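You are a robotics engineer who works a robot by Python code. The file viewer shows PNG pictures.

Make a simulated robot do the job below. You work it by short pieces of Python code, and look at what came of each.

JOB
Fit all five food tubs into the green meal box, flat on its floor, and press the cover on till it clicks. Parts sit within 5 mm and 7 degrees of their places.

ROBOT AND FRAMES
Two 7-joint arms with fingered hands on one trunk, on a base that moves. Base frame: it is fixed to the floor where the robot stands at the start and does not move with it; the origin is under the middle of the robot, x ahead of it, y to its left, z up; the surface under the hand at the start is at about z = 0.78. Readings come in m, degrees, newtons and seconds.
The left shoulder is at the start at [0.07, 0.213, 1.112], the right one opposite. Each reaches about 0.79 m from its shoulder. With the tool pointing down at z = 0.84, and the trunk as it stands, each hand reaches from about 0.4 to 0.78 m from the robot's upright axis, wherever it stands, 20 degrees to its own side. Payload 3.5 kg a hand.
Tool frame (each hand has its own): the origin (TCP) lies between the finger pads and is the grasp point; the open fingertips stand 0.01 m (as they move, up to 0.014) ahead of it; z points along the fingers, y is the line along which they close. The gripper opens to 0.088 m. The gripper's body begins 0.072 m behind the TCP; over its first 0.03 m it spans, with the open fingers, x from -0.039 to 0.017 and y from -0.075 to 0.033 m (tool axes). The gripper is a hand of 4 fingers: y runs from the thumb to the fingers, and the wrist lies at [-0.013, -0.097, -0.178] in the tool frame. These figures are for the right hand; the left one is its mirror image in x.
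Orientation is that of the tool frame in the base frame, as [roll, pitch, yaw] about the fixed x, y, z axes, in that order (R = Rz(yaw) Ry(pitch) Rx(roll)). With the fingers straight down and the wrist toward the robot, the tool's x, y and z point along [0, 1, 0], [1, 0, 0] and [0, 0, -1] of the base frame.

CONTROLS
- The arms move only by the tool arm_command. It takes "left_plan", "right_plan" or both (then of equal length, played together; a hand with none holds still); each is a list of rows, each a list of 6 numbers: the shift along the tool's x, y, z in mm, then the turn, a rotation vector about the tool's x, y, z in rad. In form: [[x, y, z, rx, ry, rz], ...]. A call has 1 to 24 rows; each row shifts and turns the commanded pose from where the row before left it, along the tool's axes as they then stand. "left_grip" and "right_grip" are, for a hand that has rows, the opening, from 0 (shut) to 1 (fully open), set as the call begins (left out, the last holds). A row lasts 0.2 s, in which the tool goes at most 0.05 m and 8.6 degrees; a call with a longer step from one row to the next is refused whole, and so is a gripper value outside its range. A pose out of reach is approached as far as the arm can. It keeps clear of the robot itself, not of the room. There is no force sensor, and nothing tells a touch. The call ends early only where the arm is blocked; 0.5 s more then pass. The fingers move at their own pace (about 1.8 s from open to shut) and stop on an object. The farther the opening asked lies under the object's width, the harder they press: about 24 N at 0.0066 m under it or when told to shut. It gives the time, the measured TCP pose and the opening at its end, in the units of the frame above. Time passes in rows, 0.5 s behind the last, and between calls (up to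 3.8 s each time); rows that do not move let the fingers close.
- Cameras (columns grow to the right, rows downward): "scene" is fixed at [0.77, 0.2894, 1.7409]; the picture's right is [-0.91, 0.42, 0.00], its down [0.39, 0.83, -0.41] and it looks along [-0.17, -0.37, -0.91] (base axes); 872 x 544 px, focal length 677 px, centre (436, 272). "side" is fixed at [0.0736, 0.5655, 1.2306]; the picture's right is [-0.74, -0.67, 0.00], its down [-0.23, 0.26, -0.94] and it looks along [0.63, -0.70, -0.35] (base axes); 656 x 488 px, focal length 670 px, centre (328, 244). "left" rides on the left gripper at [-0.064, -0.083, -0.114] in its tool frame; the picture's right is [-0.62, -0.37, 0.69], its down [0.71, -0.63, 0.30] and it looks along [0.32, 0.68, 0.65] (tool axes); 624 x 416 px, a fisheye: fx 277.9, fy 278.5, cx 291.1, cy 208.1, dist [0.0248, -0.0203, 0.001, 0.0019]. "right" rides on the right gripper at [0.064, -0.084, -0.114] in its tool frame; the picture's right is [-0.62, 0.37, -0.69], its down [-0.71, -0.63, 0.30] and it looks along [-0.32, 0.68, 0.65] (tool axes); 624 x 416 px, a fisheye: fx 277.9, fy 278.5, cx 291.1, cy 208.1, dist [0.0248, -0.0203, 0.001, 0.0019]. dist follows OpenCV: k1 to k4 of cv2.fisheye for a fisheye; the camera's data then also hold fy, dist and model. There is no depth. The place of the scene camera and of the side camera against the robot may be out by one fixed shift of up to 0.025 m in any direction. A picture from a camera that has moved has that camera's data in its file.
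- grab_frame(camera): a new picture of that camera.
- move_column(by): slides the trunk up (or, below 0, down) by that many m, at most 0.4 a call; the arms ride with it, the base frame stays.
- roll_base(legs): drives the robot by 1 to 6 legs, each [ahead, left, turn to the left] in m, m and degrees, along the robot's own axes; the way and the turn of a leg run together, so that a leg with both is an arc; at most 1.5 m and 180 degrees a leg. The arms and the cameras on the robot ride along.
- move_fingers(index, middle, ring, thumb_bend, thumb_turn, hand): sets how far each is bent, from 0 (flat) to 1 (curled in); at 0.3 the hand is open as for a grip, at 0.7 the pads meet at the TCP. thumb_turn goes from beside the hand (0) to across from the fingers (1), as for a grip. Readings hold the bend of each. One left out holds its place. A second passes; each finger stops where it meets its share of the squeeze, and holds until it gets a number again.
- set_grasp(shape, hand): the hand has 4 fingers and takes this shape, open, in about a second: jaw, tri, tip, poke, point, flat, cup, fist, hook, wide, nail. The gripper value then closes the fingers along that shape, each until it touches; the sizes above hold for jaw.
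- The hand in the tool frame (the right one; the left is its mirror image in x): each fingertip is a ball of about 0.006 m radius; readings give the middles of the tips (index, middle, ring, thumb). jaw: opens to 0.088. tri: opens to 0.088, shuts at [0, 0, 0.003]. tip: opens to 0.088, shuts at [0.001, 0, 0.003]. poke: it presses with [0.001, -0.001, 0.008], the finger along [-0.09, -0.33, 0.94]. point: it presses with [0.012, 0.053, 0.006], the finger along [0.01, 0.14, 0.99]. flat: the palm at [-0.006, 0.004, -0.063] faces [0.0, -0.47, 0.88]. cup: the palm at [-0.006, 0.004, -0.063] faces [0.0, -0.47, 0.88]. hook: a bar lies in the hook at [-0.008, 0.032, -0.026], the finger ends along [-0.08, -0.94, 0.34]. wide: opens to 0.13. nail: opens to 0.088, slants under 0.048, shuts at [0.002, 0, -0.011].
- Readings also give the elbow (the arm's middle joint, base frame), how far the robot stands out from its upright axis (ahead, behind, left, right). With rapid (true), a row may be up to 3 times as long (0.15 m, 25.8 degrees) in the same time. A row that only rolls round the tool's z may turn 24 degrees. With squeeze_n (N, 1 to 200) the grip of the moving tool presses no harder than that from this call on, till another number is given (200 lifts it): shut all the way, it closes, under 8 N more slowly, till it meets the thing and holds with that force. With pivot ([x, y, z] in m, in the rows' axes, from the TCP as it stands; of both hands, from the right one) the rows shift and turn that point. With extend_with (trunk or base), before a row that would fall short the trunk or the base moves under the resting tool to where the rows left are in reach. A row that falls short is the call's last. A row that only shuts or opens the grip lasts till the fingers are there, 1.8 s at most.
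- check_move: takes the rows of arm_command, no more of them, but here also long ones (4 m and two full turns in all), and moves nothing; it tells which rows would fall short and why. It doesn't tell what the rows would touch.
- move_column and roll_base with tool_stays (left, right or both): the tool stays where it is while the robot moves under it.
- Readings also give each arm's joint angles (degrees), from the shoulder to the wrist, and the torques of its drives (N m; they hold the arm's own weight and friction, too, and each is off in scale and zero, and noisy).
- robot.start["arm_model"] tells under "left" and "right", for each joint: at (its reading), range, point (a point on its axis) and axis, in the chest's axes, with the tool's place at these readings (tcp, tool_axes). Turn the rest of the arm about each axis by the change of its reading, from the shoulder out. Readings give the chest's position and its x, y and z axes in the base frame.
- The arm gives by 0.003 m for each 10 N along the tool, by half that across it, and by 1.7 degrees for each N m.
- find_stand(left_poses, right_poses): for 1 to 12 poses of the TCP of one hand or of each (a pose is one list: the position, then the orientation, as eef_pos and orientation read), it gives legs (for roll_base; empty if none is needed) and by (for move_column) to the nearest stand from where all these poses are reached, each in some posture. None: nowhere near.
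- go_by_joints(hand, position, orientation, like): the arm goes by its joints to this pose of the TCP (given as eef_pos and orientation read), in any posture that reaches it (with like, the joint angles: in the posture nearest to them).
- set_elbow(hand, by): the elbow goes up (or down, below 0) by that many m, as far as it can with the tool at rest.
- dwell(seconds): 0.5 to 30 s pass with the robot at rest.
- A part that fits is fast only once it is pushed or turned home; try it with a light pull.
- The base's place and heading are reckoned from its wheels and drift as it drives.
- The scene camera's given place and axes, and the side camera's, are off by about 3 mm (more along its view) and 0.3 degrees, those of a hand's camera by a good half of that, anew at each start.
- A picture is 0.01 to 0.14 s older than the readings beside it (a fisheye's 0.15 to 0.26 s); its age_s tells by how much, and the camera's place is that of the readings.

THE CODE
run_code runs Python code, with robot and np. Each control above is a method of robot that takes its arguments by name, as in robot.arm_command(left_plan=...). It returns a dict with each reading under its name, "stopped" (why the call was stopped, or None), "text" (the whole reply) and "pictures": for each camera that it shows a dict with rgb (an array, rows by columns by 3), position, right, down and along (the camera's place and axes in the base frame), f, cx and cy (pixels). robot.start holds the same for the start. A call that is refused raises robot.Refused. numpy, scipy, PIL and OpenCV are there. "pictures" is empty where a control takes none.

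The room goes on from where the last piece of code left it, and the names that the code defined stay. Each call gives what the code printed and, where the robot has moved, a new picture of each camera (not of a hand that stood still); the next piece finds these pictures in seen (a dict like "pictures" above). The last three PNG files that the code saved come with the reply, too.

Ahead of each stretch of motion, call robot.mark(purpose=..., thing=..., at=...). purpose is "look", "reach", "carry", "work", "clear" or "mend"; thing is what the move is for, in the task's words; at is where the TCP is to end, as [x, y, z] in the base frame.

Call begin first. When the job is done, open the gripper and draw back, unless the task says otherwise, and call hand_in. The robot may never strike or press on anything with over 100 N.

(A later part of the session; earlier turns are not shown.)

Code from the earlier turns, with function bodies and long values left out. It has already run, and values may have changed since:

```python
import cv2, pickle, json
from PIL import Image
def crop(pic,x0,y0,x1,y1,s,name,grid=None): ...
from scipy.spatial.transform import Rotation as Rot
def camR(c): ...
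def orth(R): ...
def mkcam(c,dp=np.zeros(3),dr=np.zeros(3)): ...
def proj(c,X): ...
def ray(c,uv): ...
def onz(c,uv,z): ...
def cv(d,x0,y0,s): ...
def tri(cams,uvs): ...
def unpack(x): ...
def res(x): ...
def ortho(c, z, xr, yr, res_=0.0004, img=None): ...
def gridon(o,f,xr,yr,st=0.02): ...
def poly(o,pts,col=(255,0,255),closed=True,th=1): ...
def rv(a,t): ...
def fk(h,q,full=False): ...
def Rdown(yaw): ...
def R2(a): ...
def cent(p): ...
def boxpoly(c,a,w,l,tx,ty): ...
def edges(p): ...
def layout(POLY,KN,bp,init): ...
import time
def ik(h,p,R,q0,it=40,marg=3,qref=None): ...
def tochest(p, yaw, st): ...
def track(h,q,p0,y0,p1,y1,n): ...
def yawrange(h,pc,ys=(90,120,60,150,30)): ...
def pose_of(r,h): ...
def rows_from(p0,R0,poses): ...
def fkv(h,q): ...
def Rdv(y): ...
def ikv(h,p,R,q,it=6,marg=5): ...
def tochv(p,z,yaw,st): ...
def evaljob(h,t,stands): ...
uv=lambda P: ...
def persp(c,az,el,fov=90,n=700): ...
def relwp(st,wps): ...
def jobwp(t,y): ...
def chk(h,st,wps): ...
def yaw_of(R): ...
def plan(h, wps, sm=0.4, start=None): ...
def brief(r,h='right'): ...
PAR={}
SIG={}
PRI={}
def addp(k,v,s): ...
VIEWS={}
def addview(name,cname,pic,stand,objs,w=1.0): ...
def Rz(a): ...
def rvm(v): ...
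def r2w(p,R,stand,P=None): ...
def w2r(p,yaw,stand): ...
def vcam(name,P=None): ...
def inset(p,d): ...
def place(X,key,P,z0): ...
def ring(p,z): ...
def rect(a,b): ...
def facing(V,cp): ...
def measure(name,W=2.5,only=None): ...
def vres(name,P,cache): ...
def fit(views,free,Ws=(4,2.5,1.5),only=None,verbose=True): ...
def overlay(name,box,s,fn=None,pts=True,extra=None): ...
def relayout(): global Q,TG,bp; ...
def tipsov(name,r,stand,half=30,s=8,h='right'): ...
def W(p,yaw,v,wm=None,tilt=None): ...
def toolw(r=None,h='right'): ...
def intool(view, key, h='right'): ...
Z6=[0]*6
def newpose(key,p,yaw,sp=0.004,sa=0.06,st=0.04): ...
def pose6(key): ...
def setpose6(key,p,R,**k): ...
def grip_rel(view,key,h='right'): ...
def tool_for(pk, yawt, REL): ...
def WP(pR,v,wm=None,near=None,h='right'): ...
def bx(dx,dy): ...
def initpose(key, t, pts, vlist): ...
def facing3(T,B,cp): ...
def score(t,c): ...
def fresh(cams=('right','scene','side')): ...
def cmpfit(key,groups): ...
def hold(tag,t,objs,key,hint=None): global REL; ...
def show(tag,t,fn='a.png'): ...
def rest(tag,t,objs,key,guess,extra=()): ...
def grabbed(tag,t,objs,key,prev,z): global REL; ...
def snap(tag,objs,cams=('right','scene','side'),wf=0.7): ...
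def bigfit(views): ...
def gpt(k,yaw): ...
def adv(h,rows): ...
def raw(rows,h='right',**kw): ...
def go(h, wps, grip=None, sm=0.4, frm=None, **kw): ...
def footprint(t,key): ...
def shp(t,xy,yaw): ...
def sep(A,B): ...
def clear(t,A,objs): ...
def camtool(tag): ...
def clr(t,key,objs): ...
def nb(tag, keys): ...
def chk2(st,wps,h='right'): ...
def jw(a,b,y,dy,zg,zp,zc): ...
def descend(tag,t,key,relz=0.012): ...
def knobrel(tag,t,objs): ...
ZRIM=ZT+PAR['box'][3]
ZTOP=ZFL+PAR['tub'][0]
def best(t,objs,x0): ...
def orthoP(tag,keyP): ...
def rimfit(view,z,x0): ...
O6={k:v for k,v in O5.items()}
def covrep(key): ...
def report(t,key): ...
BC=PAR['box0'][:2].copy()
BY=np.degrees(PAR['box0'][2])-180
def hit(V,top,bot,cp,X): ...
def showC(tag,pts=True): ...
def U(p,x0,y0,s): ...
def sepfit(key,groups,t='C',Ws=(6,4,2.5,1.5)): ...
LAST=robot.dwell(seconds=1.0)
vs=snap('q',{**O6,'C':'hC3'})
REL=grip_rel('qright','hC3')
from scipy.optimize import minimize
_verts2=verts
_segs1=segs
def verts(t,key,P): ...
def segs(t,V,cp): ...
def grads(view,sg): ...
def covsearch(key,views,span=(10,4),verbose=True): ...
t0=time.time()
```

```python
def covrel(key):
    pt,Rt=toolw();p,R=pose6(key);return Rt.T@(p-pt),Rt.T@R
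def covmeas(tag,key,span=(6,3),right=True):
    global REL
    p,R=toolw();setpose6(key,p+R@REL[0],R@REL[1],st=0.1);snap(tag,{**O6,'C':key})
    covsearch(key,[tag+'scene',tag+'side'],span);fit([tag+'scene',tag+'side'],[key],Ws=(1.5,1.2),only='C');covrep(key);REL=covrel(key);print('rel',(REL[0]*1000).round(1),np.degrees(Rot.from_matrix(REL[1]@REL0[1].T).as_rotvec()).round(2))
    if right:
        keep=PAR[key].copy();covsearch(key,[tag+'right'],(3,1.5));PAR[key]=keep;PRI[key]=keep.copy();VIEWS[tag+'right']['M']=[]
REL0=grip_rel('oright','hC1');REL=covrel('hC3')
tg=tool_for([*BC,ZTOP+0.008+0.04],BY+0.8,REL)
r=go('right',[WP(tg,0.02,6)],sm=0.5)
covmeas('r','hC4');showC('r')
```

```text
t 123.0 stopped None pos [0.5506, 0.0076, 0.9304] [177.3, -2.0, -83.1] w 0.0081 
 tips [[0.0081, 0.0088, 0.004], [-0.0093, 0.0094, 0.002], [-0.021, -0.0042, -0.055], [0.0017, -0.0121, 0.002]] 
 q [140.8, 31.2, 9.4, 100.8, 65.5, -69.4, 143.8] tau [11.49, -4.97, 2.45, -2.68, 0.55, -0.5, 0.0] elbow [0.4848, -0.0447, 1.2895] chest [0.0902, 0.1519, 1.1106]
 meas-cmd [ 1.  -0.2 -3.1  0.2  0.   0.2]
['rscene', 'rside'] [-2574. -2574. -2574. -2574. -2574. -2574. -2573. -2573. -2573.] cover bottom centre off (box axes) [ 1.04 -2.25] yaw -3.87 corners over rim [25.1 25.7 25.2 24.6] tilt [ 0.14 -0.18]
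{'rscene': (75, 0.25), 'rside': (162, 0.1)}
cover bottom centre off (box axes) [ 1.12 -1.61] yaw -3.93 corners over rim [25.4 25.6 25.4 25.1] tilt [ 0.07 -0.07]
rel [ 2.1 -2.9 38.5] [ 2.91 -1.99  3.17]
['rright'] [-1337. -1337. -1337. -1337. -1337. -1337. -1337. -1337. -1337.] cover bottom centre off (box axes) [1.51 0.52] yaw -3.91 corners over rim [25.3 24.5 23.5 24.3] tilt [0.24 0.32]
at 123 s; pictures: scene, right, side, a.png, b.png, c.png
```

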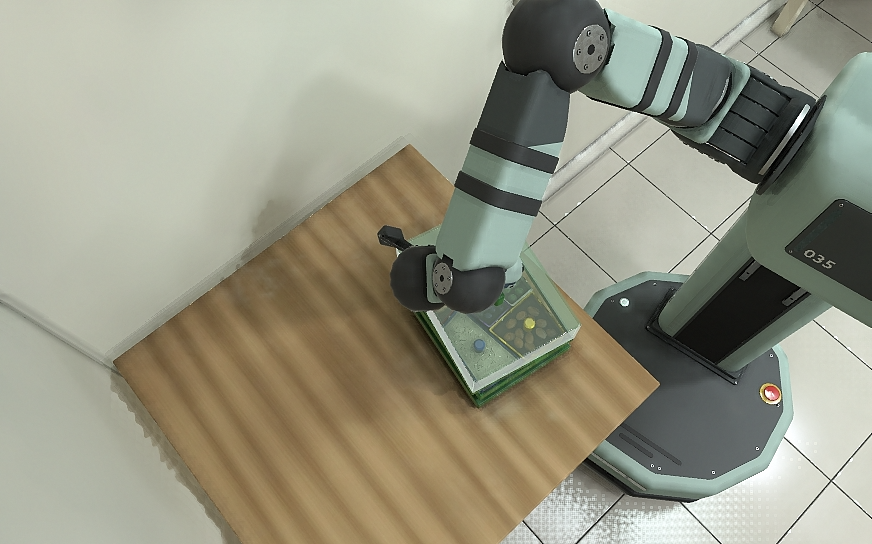

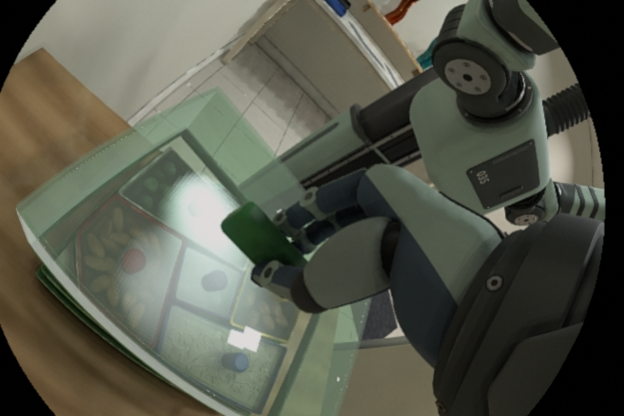

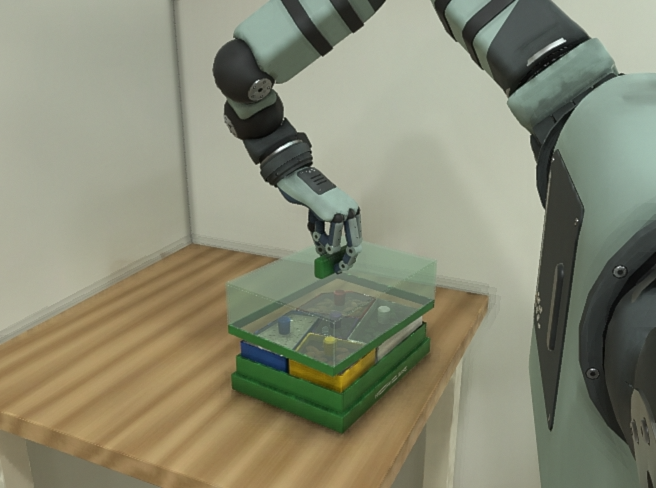

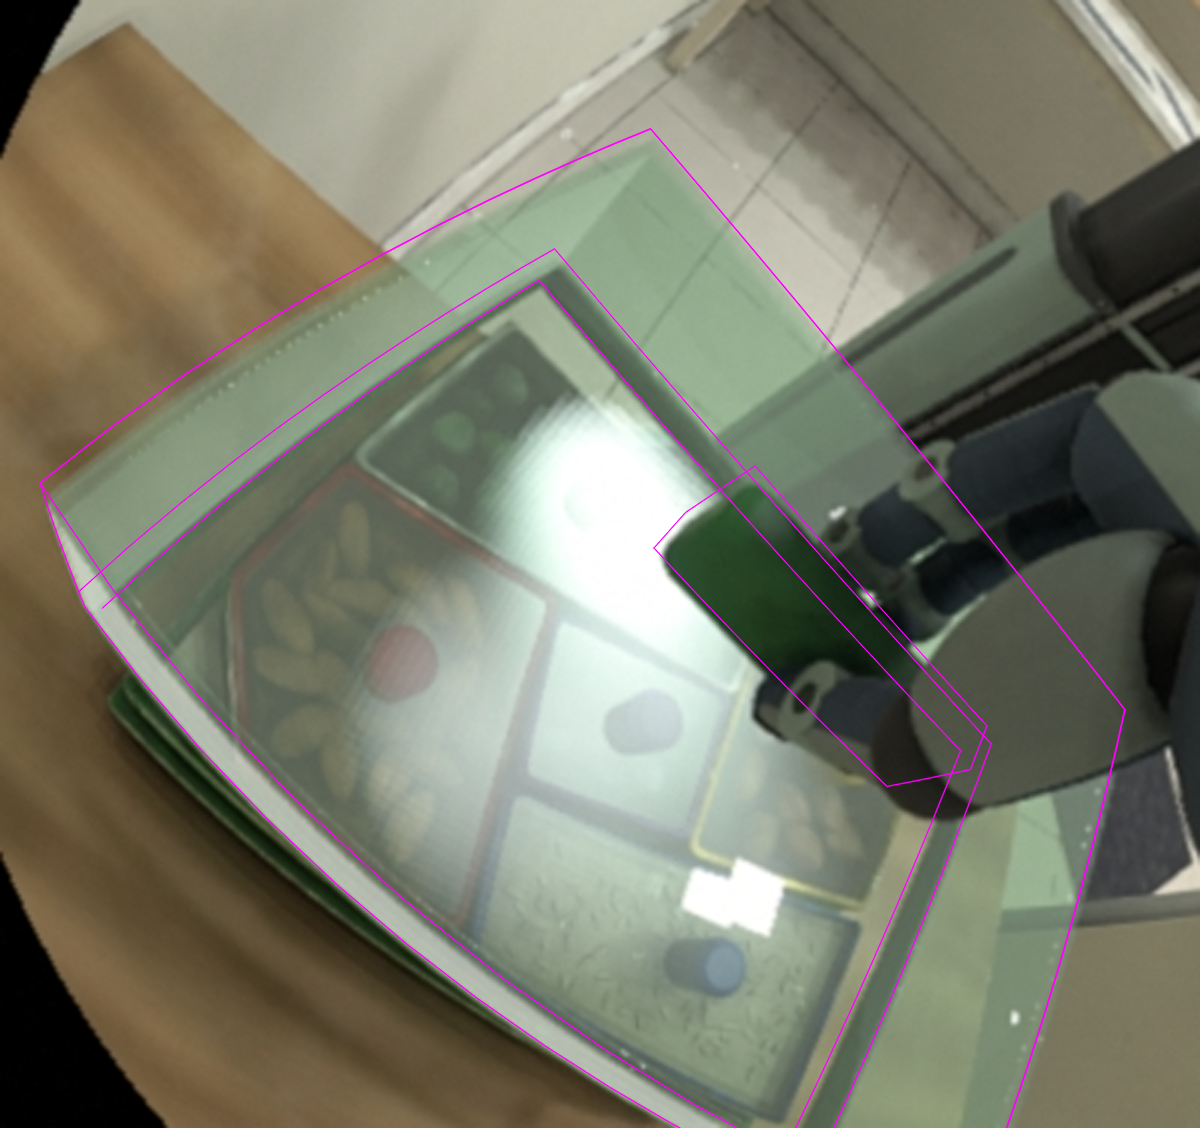

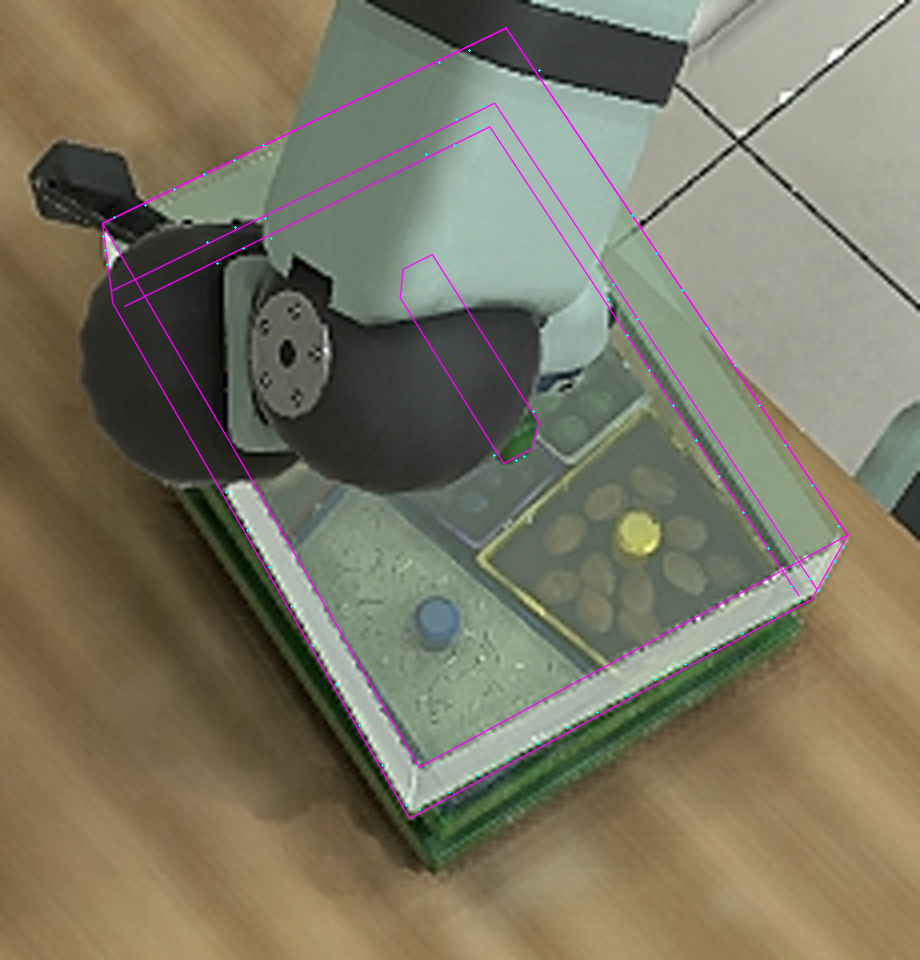

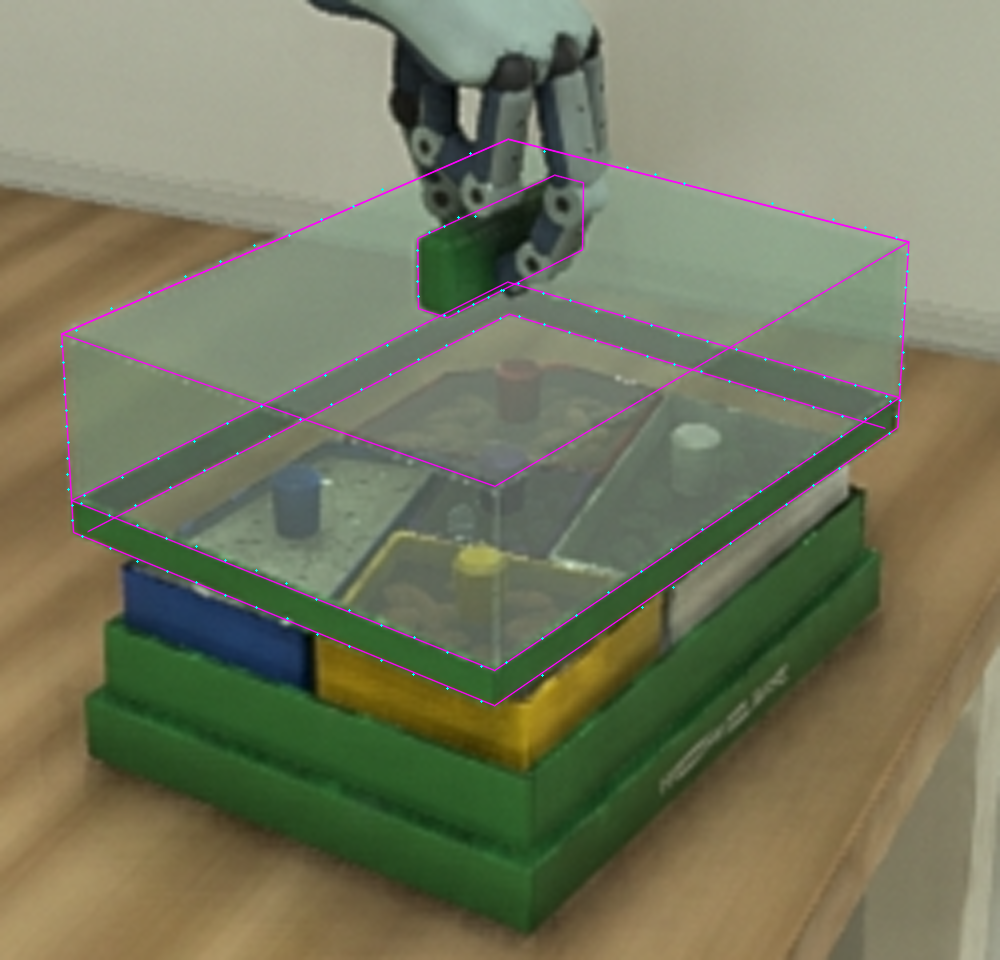

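```python
tg=tool_for([*BC,ZTOP+0.003+0.04],BY,REL)
r=go('right',[WP(tg,0.012,6)],sm=0.5)
covmeas('s','hC5')
def showC1(tag,fn='a.png',pts=False):
    ims=[]
    for c,box,s in(('scene',(370,200,590,420),4),('side',(220,220,440,440),4)):
        v=VIEWS[tag+c];keep=v['objs'];M=v['M'];v['objs']={'C':keep['C']};v['M']=[m for m in M if m['t']=='C'];ims.append(overlay(tag+c,box,s,None,pts));v['objs']=keep;v['M']=M
    Image.fromarray(np.hstack(ims)).save(fn)
showC1('s')
```

```text
t 124.7 stopped None pos [0.549, 0.009, 0.9273] [177.0, -2.1, -79.5] w 0.0076 
 tips [[0.0081, 0.0088, 0.004], [-0.0093, 0.0094, 0.002], [-0.021, -0.0042, -0.055], [0.0017, -0.0121, 0.002]] 
 q [140.2, 29.7, 9.7, 101.8, 64.8, -68.4, 142.2] tau [11.51, -4.68, 2.63, -2.68, 0.57, -0.56, 0.08] elbow [0.4849, -0.0355, 1.2898] chest [0.0902, 0.1517, 1.1106]
 meas-cmd [ 0.8 -0.2 -2.5  0.1  0.2 -0.2]
['sscene', 'sside'] [-2577. -2577. -2577. -2577. -2576. -2576. -2576. -2576. -2576.] cover bottom centre off (box axes) [-0.86 -0.07] yaw 0.45 corners over rim [21.2 21.5 22.7 22.5] tilt [-0.31 -0.12]
{'sscene': (68, 0.22), 'sside': (166, 0.1)}
cover bottom centre off (box axes) [-0.62  0.01] yaw 0.37 corners over rim [21.1 21.2 22.6 22.5] tilt [-0.36 -0.07]
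rel [ 1.8 -2.6 39. ] [ 3.15 -1.64  2.47]
['sright'] [-1311. -1311. -1310. -1310. -1310. -1310. -1310. -1276. -1276.] cover bottom centre off (box axes) [-0.22  3.2 ] yaw 0.36 corners over rim [23.4 22.2 22.8 24. ] tilt [-0.2   0.39]
at 125 s; pictures: scene, right, side, a.png
```

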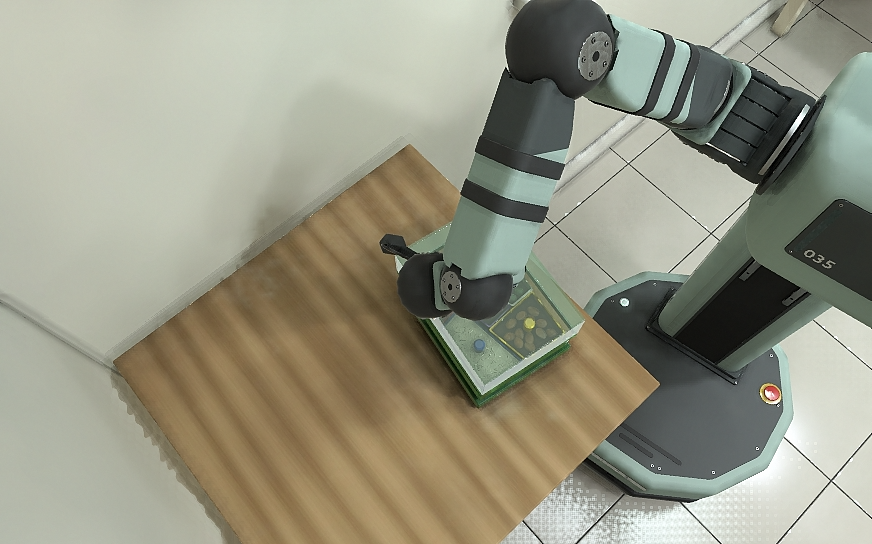

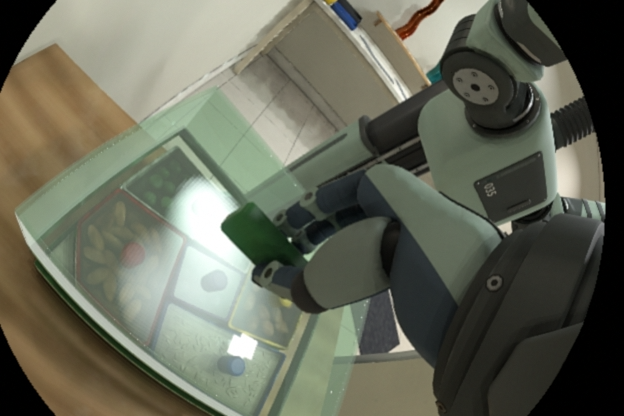

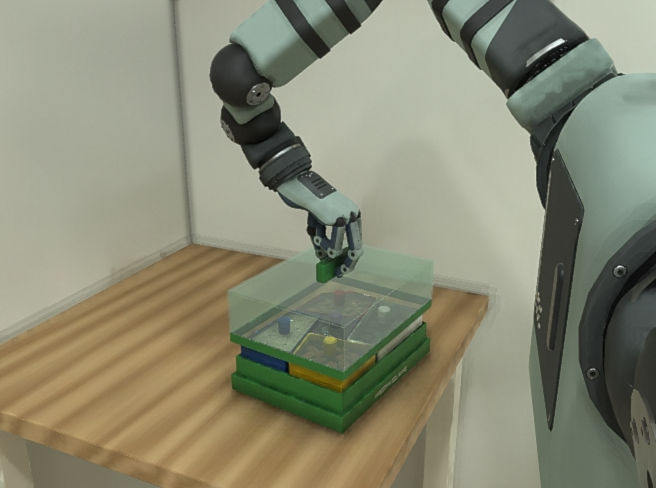

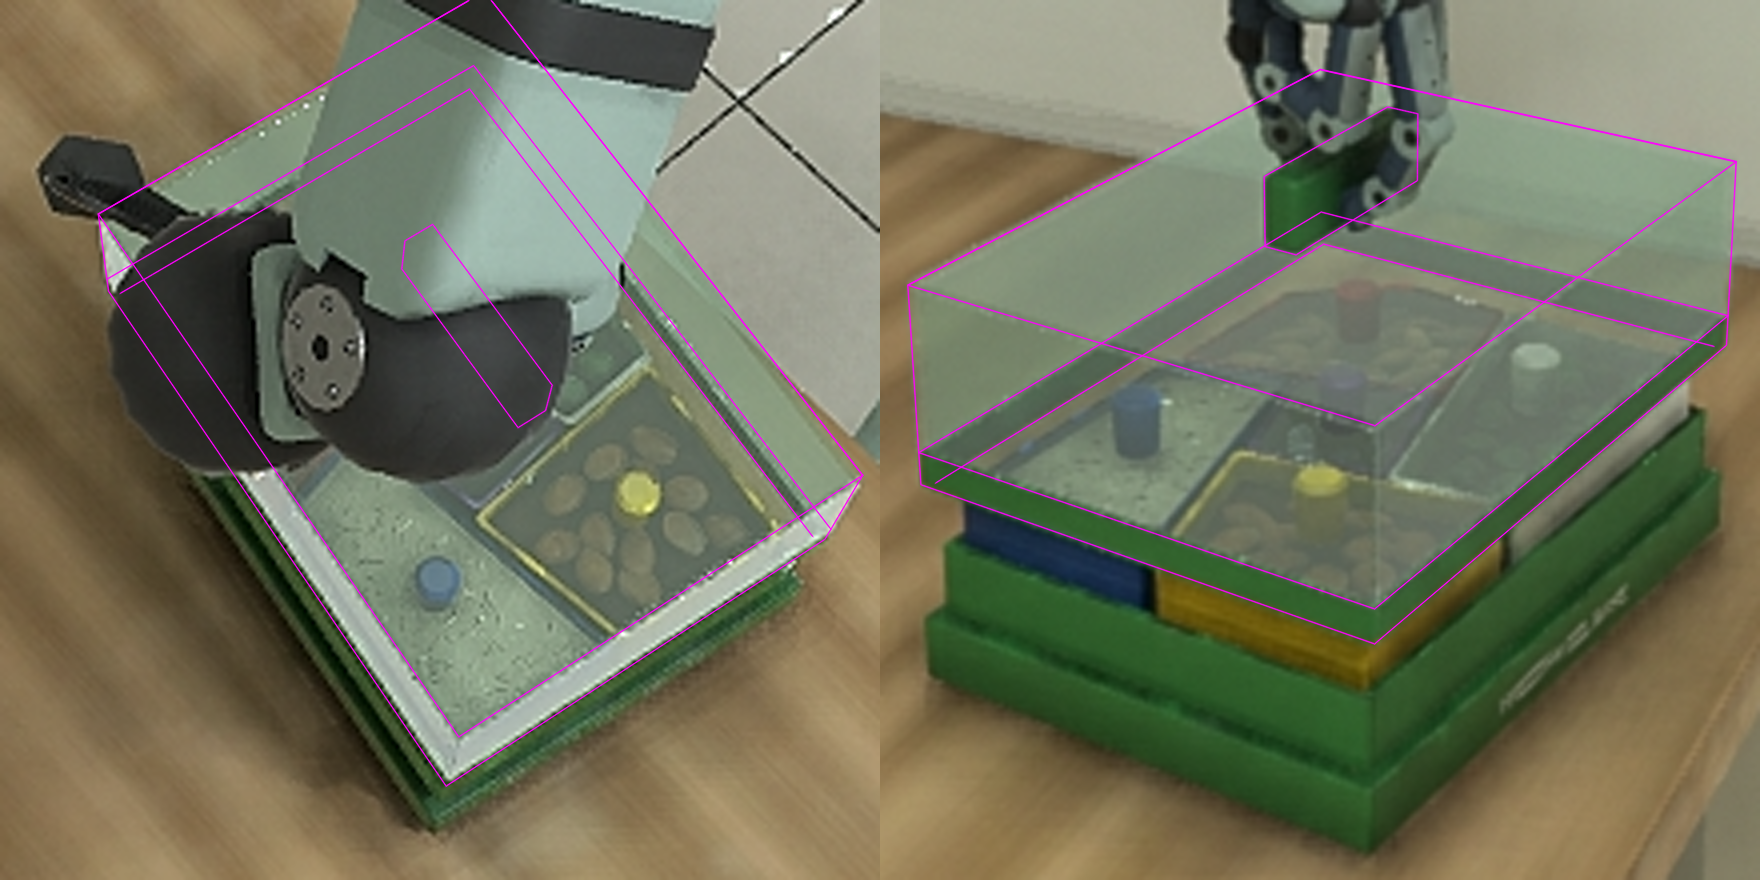

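```python
fit(['mscene','mside'],['box9'],Ws=(1.5,1.2),only='G');print((PAR['box9']-PAR['box0'])*1000)
BOXK='box9';BC=PAR['box9'][:2].copy();BY=np.degrees(PAR['box9'][2])-180;covrep('hC5')
tg=tool_for([*BC,ZRIM+0.003+0.04],BY,REL)
r=go('right',[WP(tg,0.025,6)],sm=0.4)
covmeas('t','hC6',(3,1.5),False);showC1('t')
```

```text
{'mscene': (62, 0.08), 'mside': (73, 0.2)}
[0.3399 0.1176 1.404 ]
cover bottom centre off (box axes) [-0.97 -0.06] yaw 0.29 corners over rim [21.1 21.2 22.6 22.5] tilt [-0.36 -0.07]
t 126.3 stopped None pos [0.5487, 0.0094, 0.9091] [177.2, -1.7, -79.6] w 0.0073 
 tips [[0.0064, 0.0087, 0.0038], [-0.0081, 0.0092, 0.0026], [-0.021, -0.0042, -0.055], [-0.0008, -0.0129, 0.0017]] 
 q [137.8, 31.7, 11.0, 101.8, 63.2, -65.6, 144.1] tau [12.64, -3.92, 3.13, -2.23, 0.54, -0.4, 0.05] elbow [0.4913, -0.0401, 1.2781] chest [0.0902, 0.1518, 1.1106]
 meas-cmd [-0.6  0.5 -1.9  0.2  0.1  0. ]
['tscene', 'tside'] [-2398. -2397. -2396. -2396. -2396. -2396. -2396. -2396. -2396.] cover bottom centre off (box axes) [-0.56  0.83] yaw 3.0 corners over rim [2.9 3.  3.8 3.7] tilt [-0.2  -0.08]
{'tscene': (64, 0.16), 'tside': (132, 0.12)}
cover bottom centre off (box axes) [-0.66  1.27] yaw 2.92 corners over rim [3.6 2.9 3.3 4. ] tilt [-0.16  0.22]
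rel [ 1.3 -3.3 39.1] [ 2.75 -1.43 -0.26]
at 126 s; pictures: scene, right, side, a.png
```

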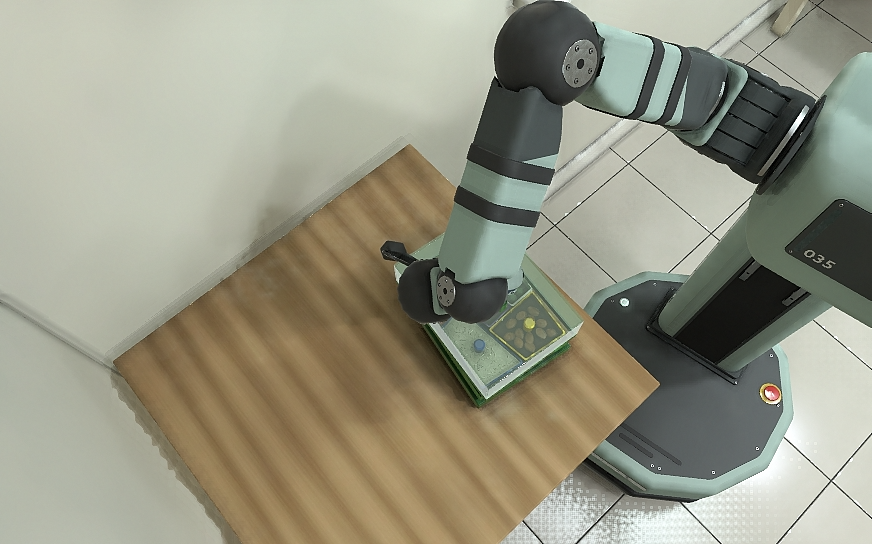

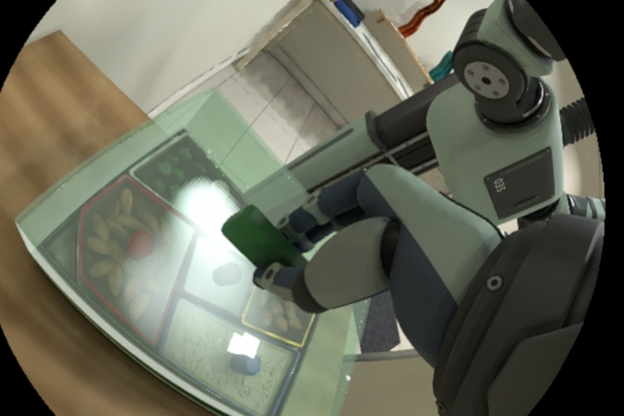

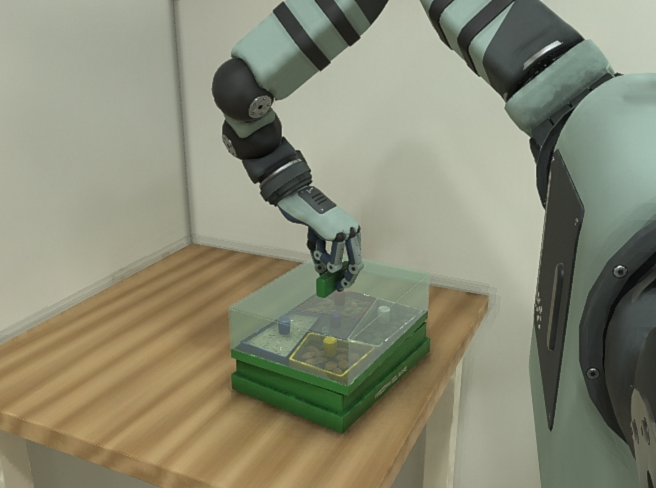

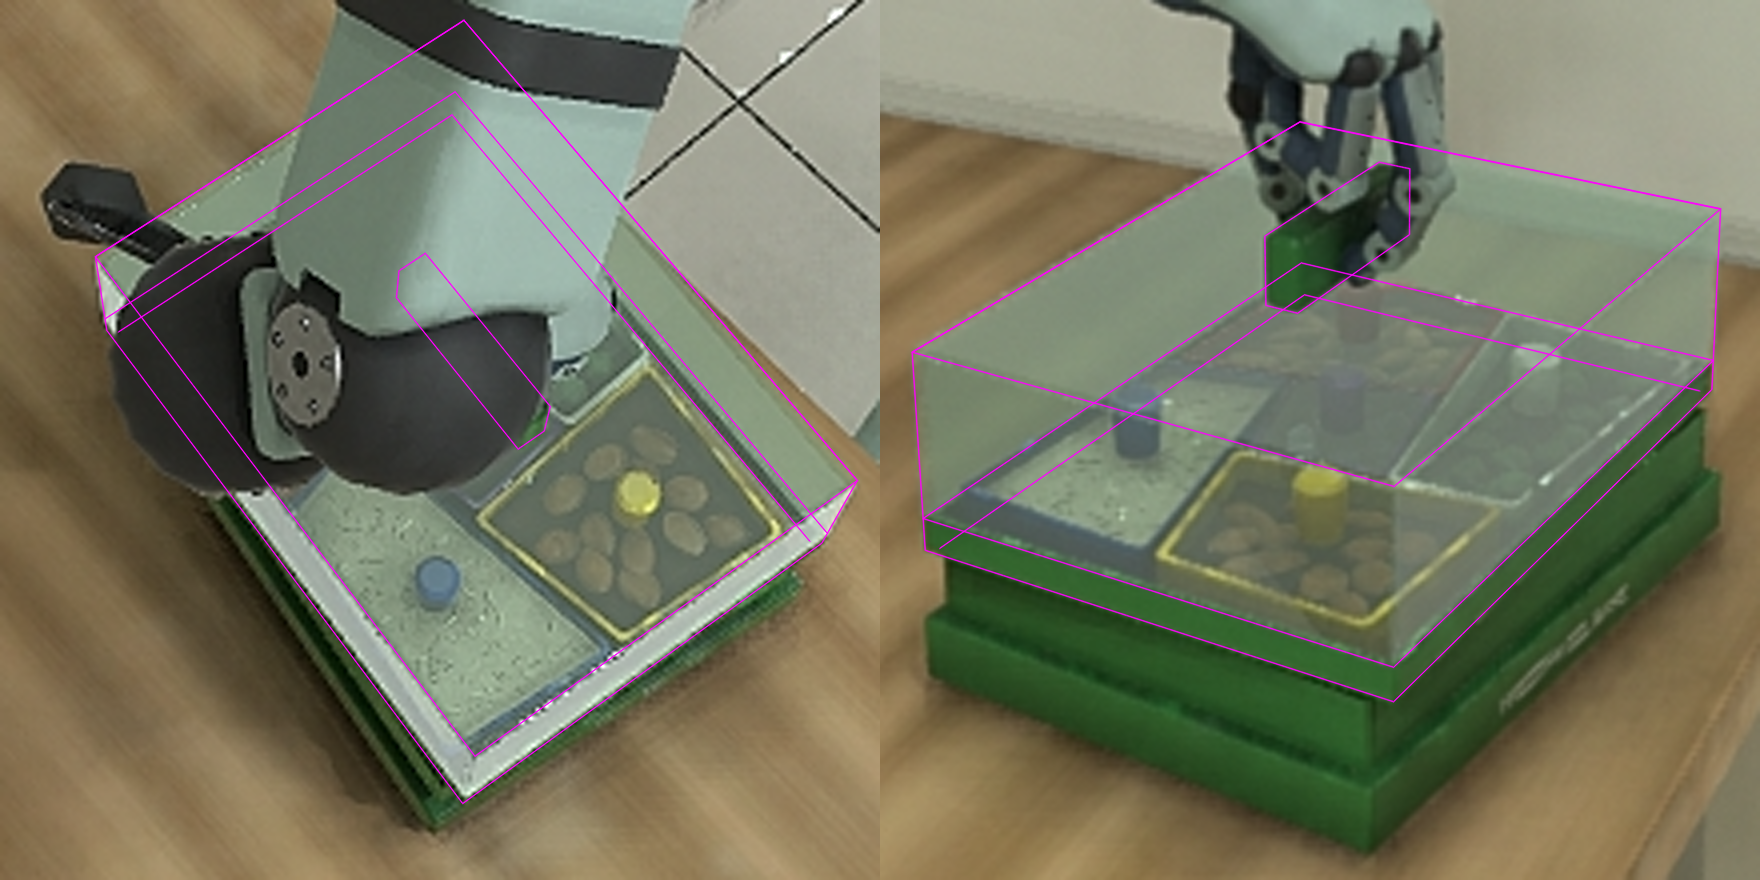

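```python
t1=tool_for([*BC,ZRIM+0.001+0.04],BY,REL);t2=tool_for([*BC,ZRIM-0.005+0.04],BY,REL)
r=go('right',[WP(t1,0.012,6),WP(t2,0.015,6)],sm=0.3)
covmeas('u','hC7',(4.5,1.5),False);showC1('u')
```

```text
t 128.0 stopped None pos [0.5498, 0.0085, 0.9056] [177.6, -1.2, -82.7] w 0.0073 
 tips [[0.0094, 0.0065, 0.0028], [-0.0068, 0.0089, 0.0029], [-0.021, -0.0042, -0.055], [0.0005, -0.0134, 0.0019]] 
 q [137.5, 34.0, 11.4, 101.1, 63.1, -65.3, 146.2] tau [8.05, -3.88, 1.66, -1.94, -0.46, 0.44, -0.19] elbow [0.4943, -0.0549, 1.2789] chest [0.0899, 0.1524, 1.11]
 meas-cmd [-0.1  0.9  3.   0.6 -0.  -0.1]
['uscene', 'uside'] [-2361. -2361. -2359. -2359. -2354. -2354. -2354. -2354. -2354.] cover bottom centre off (box axes) [ 1.17 -1.39] yaw 3.03 corners over rim [0.3 1.1 1.3 0.5] tilt [ 0.01 -0.3 ]
{'uscene': (66, 0.16), 'uside': (129, 0.12)}
cover bottom centre off (box axes) [ 1.25 -1.71] yaw 2.81 corners over rim [0.4 0.4 1.5 1.4] tilt [-0.28 -0.07]
rel [ 3.4 -3.9 38.2] [ 2.65 -0.7  -3.23]
at 128 s; pictures: scene, right, side, a.png
```

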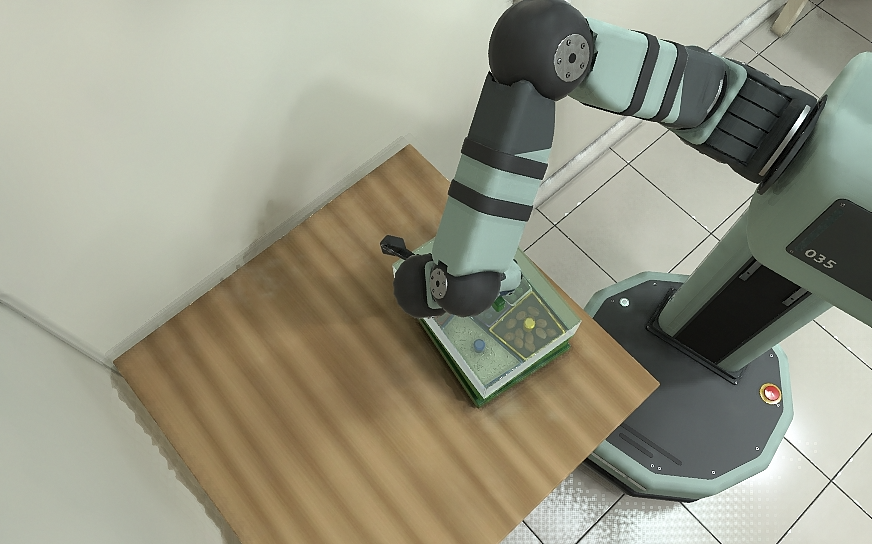

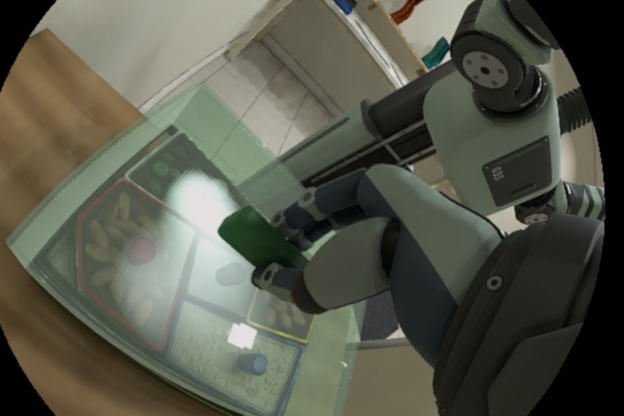

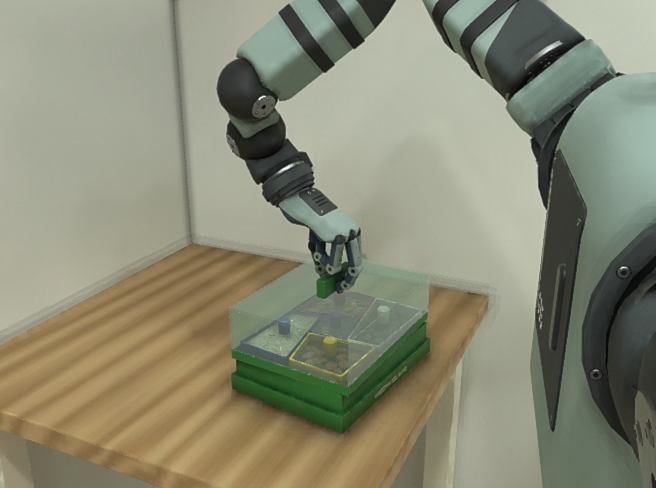

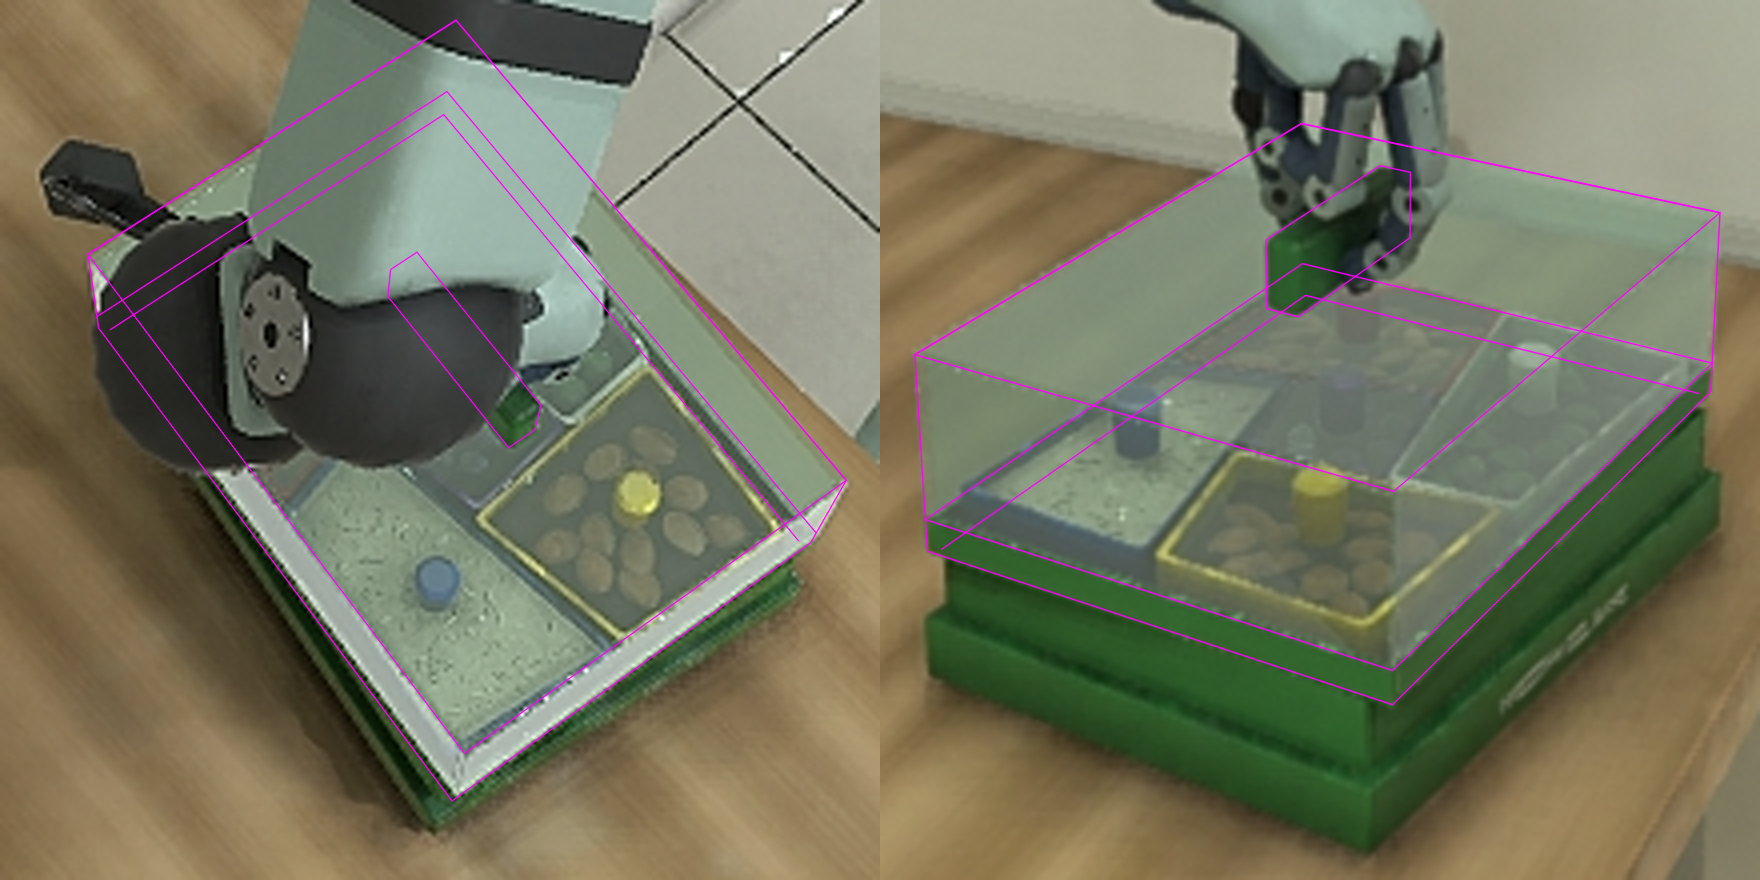

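```python
print(LAST['right_bend'])
r=raw([[0,0,-2,0,0,0],[0,0,-2,0,0,0],[0,0,-2,0,0,0],[0,0,-1.5,0,0,0],Z6,Z6],right_grip=0.062,squeeze_n=200)
print(LAST['right_bend'])
covmeas('v','hC8',(4.5,1.5));showC1('v')
```

```text
[0.68, 0.68, 1.0, 0.63, 1.0]
t 129.7 stopped None pos [0.5503, 0.0077, 0.9072] [177.5, -1.2, -82.4] w 0.0066 
 tips [[0.0072, 0.0083, 0.004], [-0.0078, 0.009, 0.0038], [-0.021, -0.0042, -0.055], [0.0013, -0.0123, 0.0025]] 
 q [138.0, 33.6, 11.0, 101.1, 63.4, -65.8, 145.6] tau [12.35, -3.98, 2.82, -2.14, 0.54, -0.47, 0.02] elbow [0.4945, -0.0494, 1.2795] chest [0.0903, 0.1534, 1.1098]
 meas-cmd [ 0.1 -0.2 -2.8  0.6  0.1  0.1]
[0.67, 0.67, 1.0, 0.64, 1.0]
['vscene', 'vside'] [-2289. -2288. -2288. -2288. -2287. -2287. -2287. -2287. -2287.] cover bottom centre off (box axes) [ 2.17 -3.33] yaw 0.76 corners over rim [-0.7  0.3  3.   2.1] tilt [-0.67 -0.46]
{'vscene': (66, 0.22), 'vside': (134, 0.11)}
cover bottom centre off (box axes) [ 1.55 -2.86] yaw 0.95 corners over rim [0.9 0.5 2.3 2.7] tilt [-0.49  0.08]
rel [ 3.6 -4.  39.1] [ 2.56 -0.55 -1.07]
['vright'] [-993. -986. -986. -952. -950. -950. -948. -948. -948.] cover bottom centre off (box axes) [3.29 2.31] yaw 1.41 corners over rim [-1.2 -0.3  5.1  4.3] tilt [-1.39 -0.54]
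at 130 s; pictures: scene, side, a.png
```

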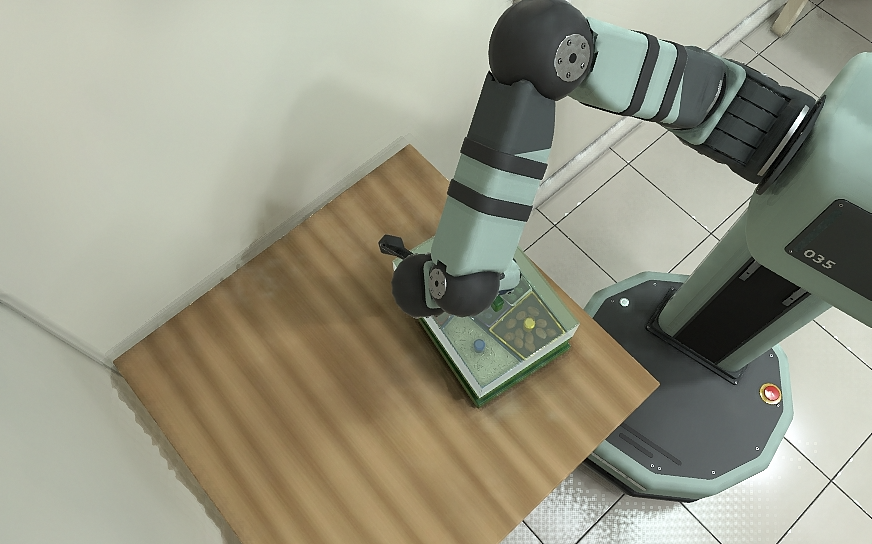

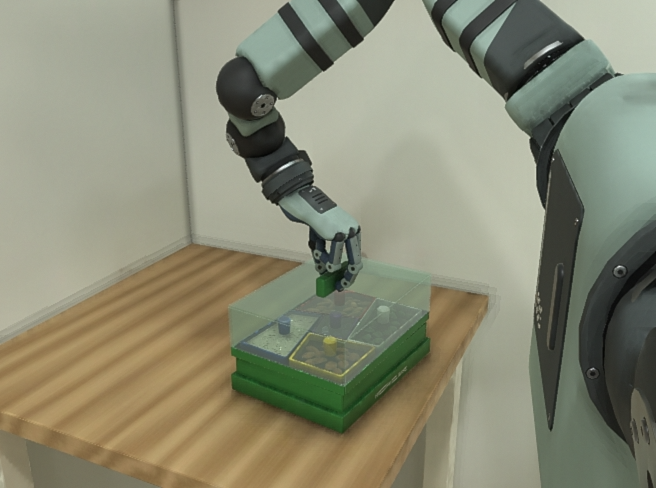

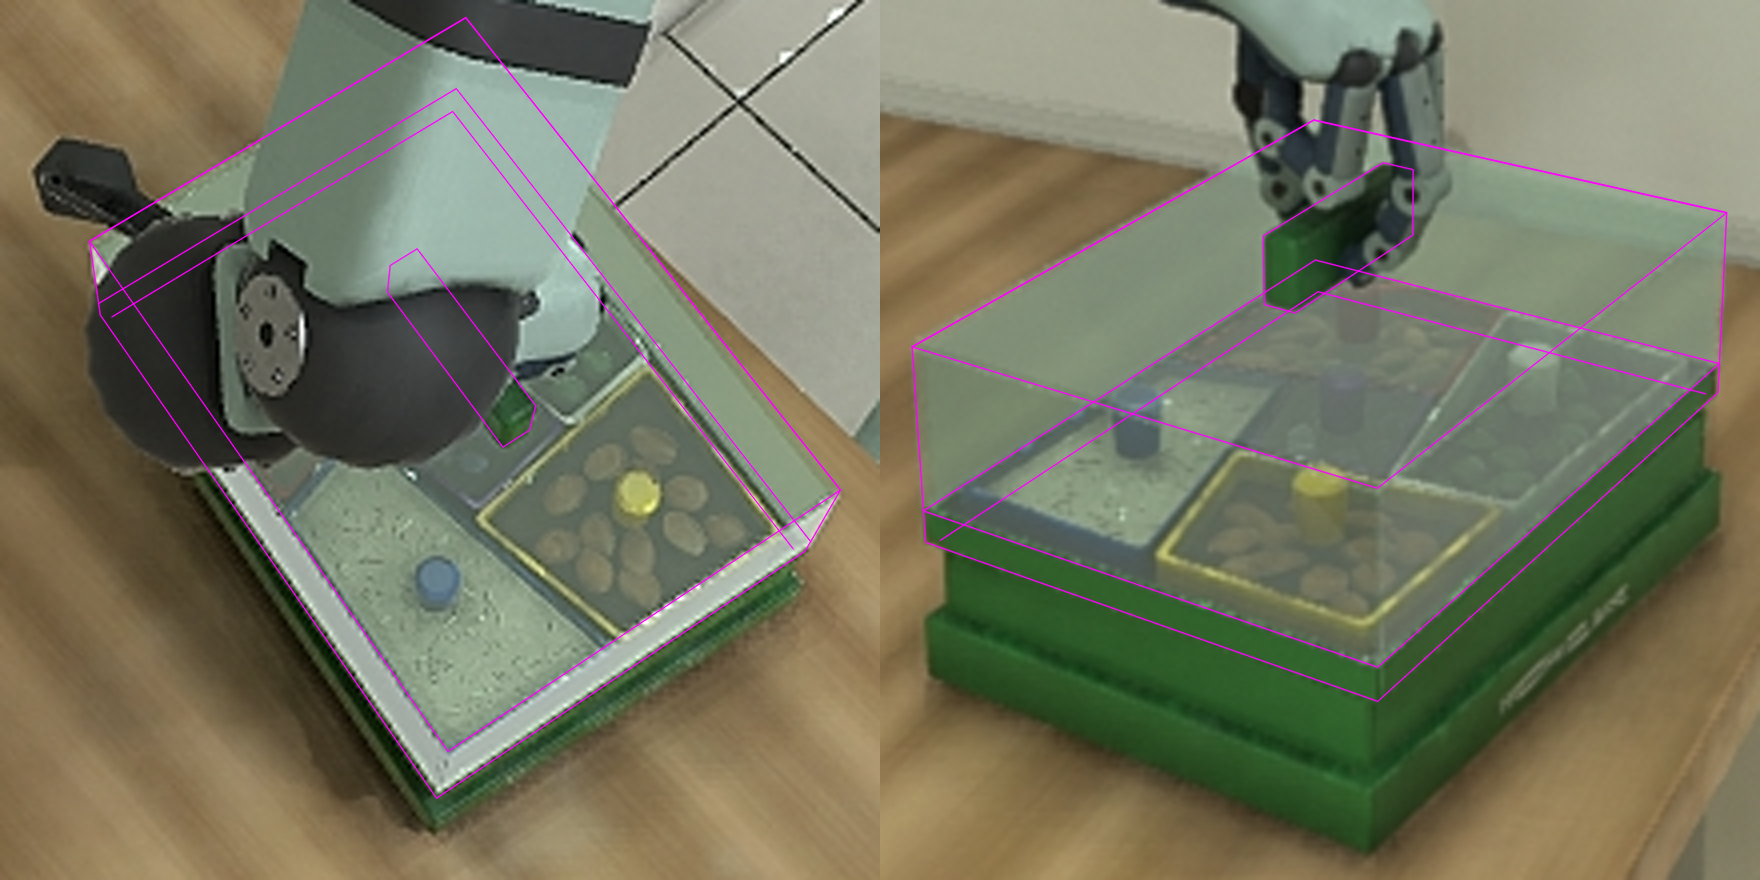

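```python
tg=tool_for([*BC,ZRIM+0.003+0.04],BY,REL)
r=go('right',[WP(tg,0.01,4)],sm=0.4)
covmeas('w','hC9',(3,1.5),False);showC1('w')
```

```text
t 131.0 stopped None pos [0.549, 0.0113, 0.9087] [177.6, -0.7, -83.5] w 0.0075 
 tips [[0.007, 0.0086, 0.0039], [-0.0071, 0.0088, 0.0029], [-0.021, -0.0042, -0.055], [0.0006, -0.012, 0.002]] 
 q [138.4, 34.5, 11.8, 101.4, 63.4, -65.8, 147.0] tau [11.77, -4.38, 2.67, -1.98, 0.6, -0.49, -0.04] elbow [0.4909, -0.0524, 1.2753] chest [0.0903, 0.1535, 1.1098]
 meas-cmd [ 0.7  1.4 -2.8  0.6  0.1  0. ]
['wscene', 'wside'] [-2374. -2373. -2373. -2373. -2373. -2372. -2372. -2372. -2371.] cover bottom centre off (box axes) [-0.2   0.16] yaw -3.03 corners over rim [2.3 1.5 4.3 5. ] tilt [-0.76  0.21]
{'wscene': (70, 0.24), 'wside': (140, 0.14)}
cover bottom centre off (box axes) [0.01 0.42] yaw -2.98 corners over rim [2.2 1.7 4.  4.6] tilt [-0.64  0.14]
rel [ 4.3 -3.3 39.1] [2.38 0.04 1.78]
at 131 s; pictures: scene, right, side, a.png
```

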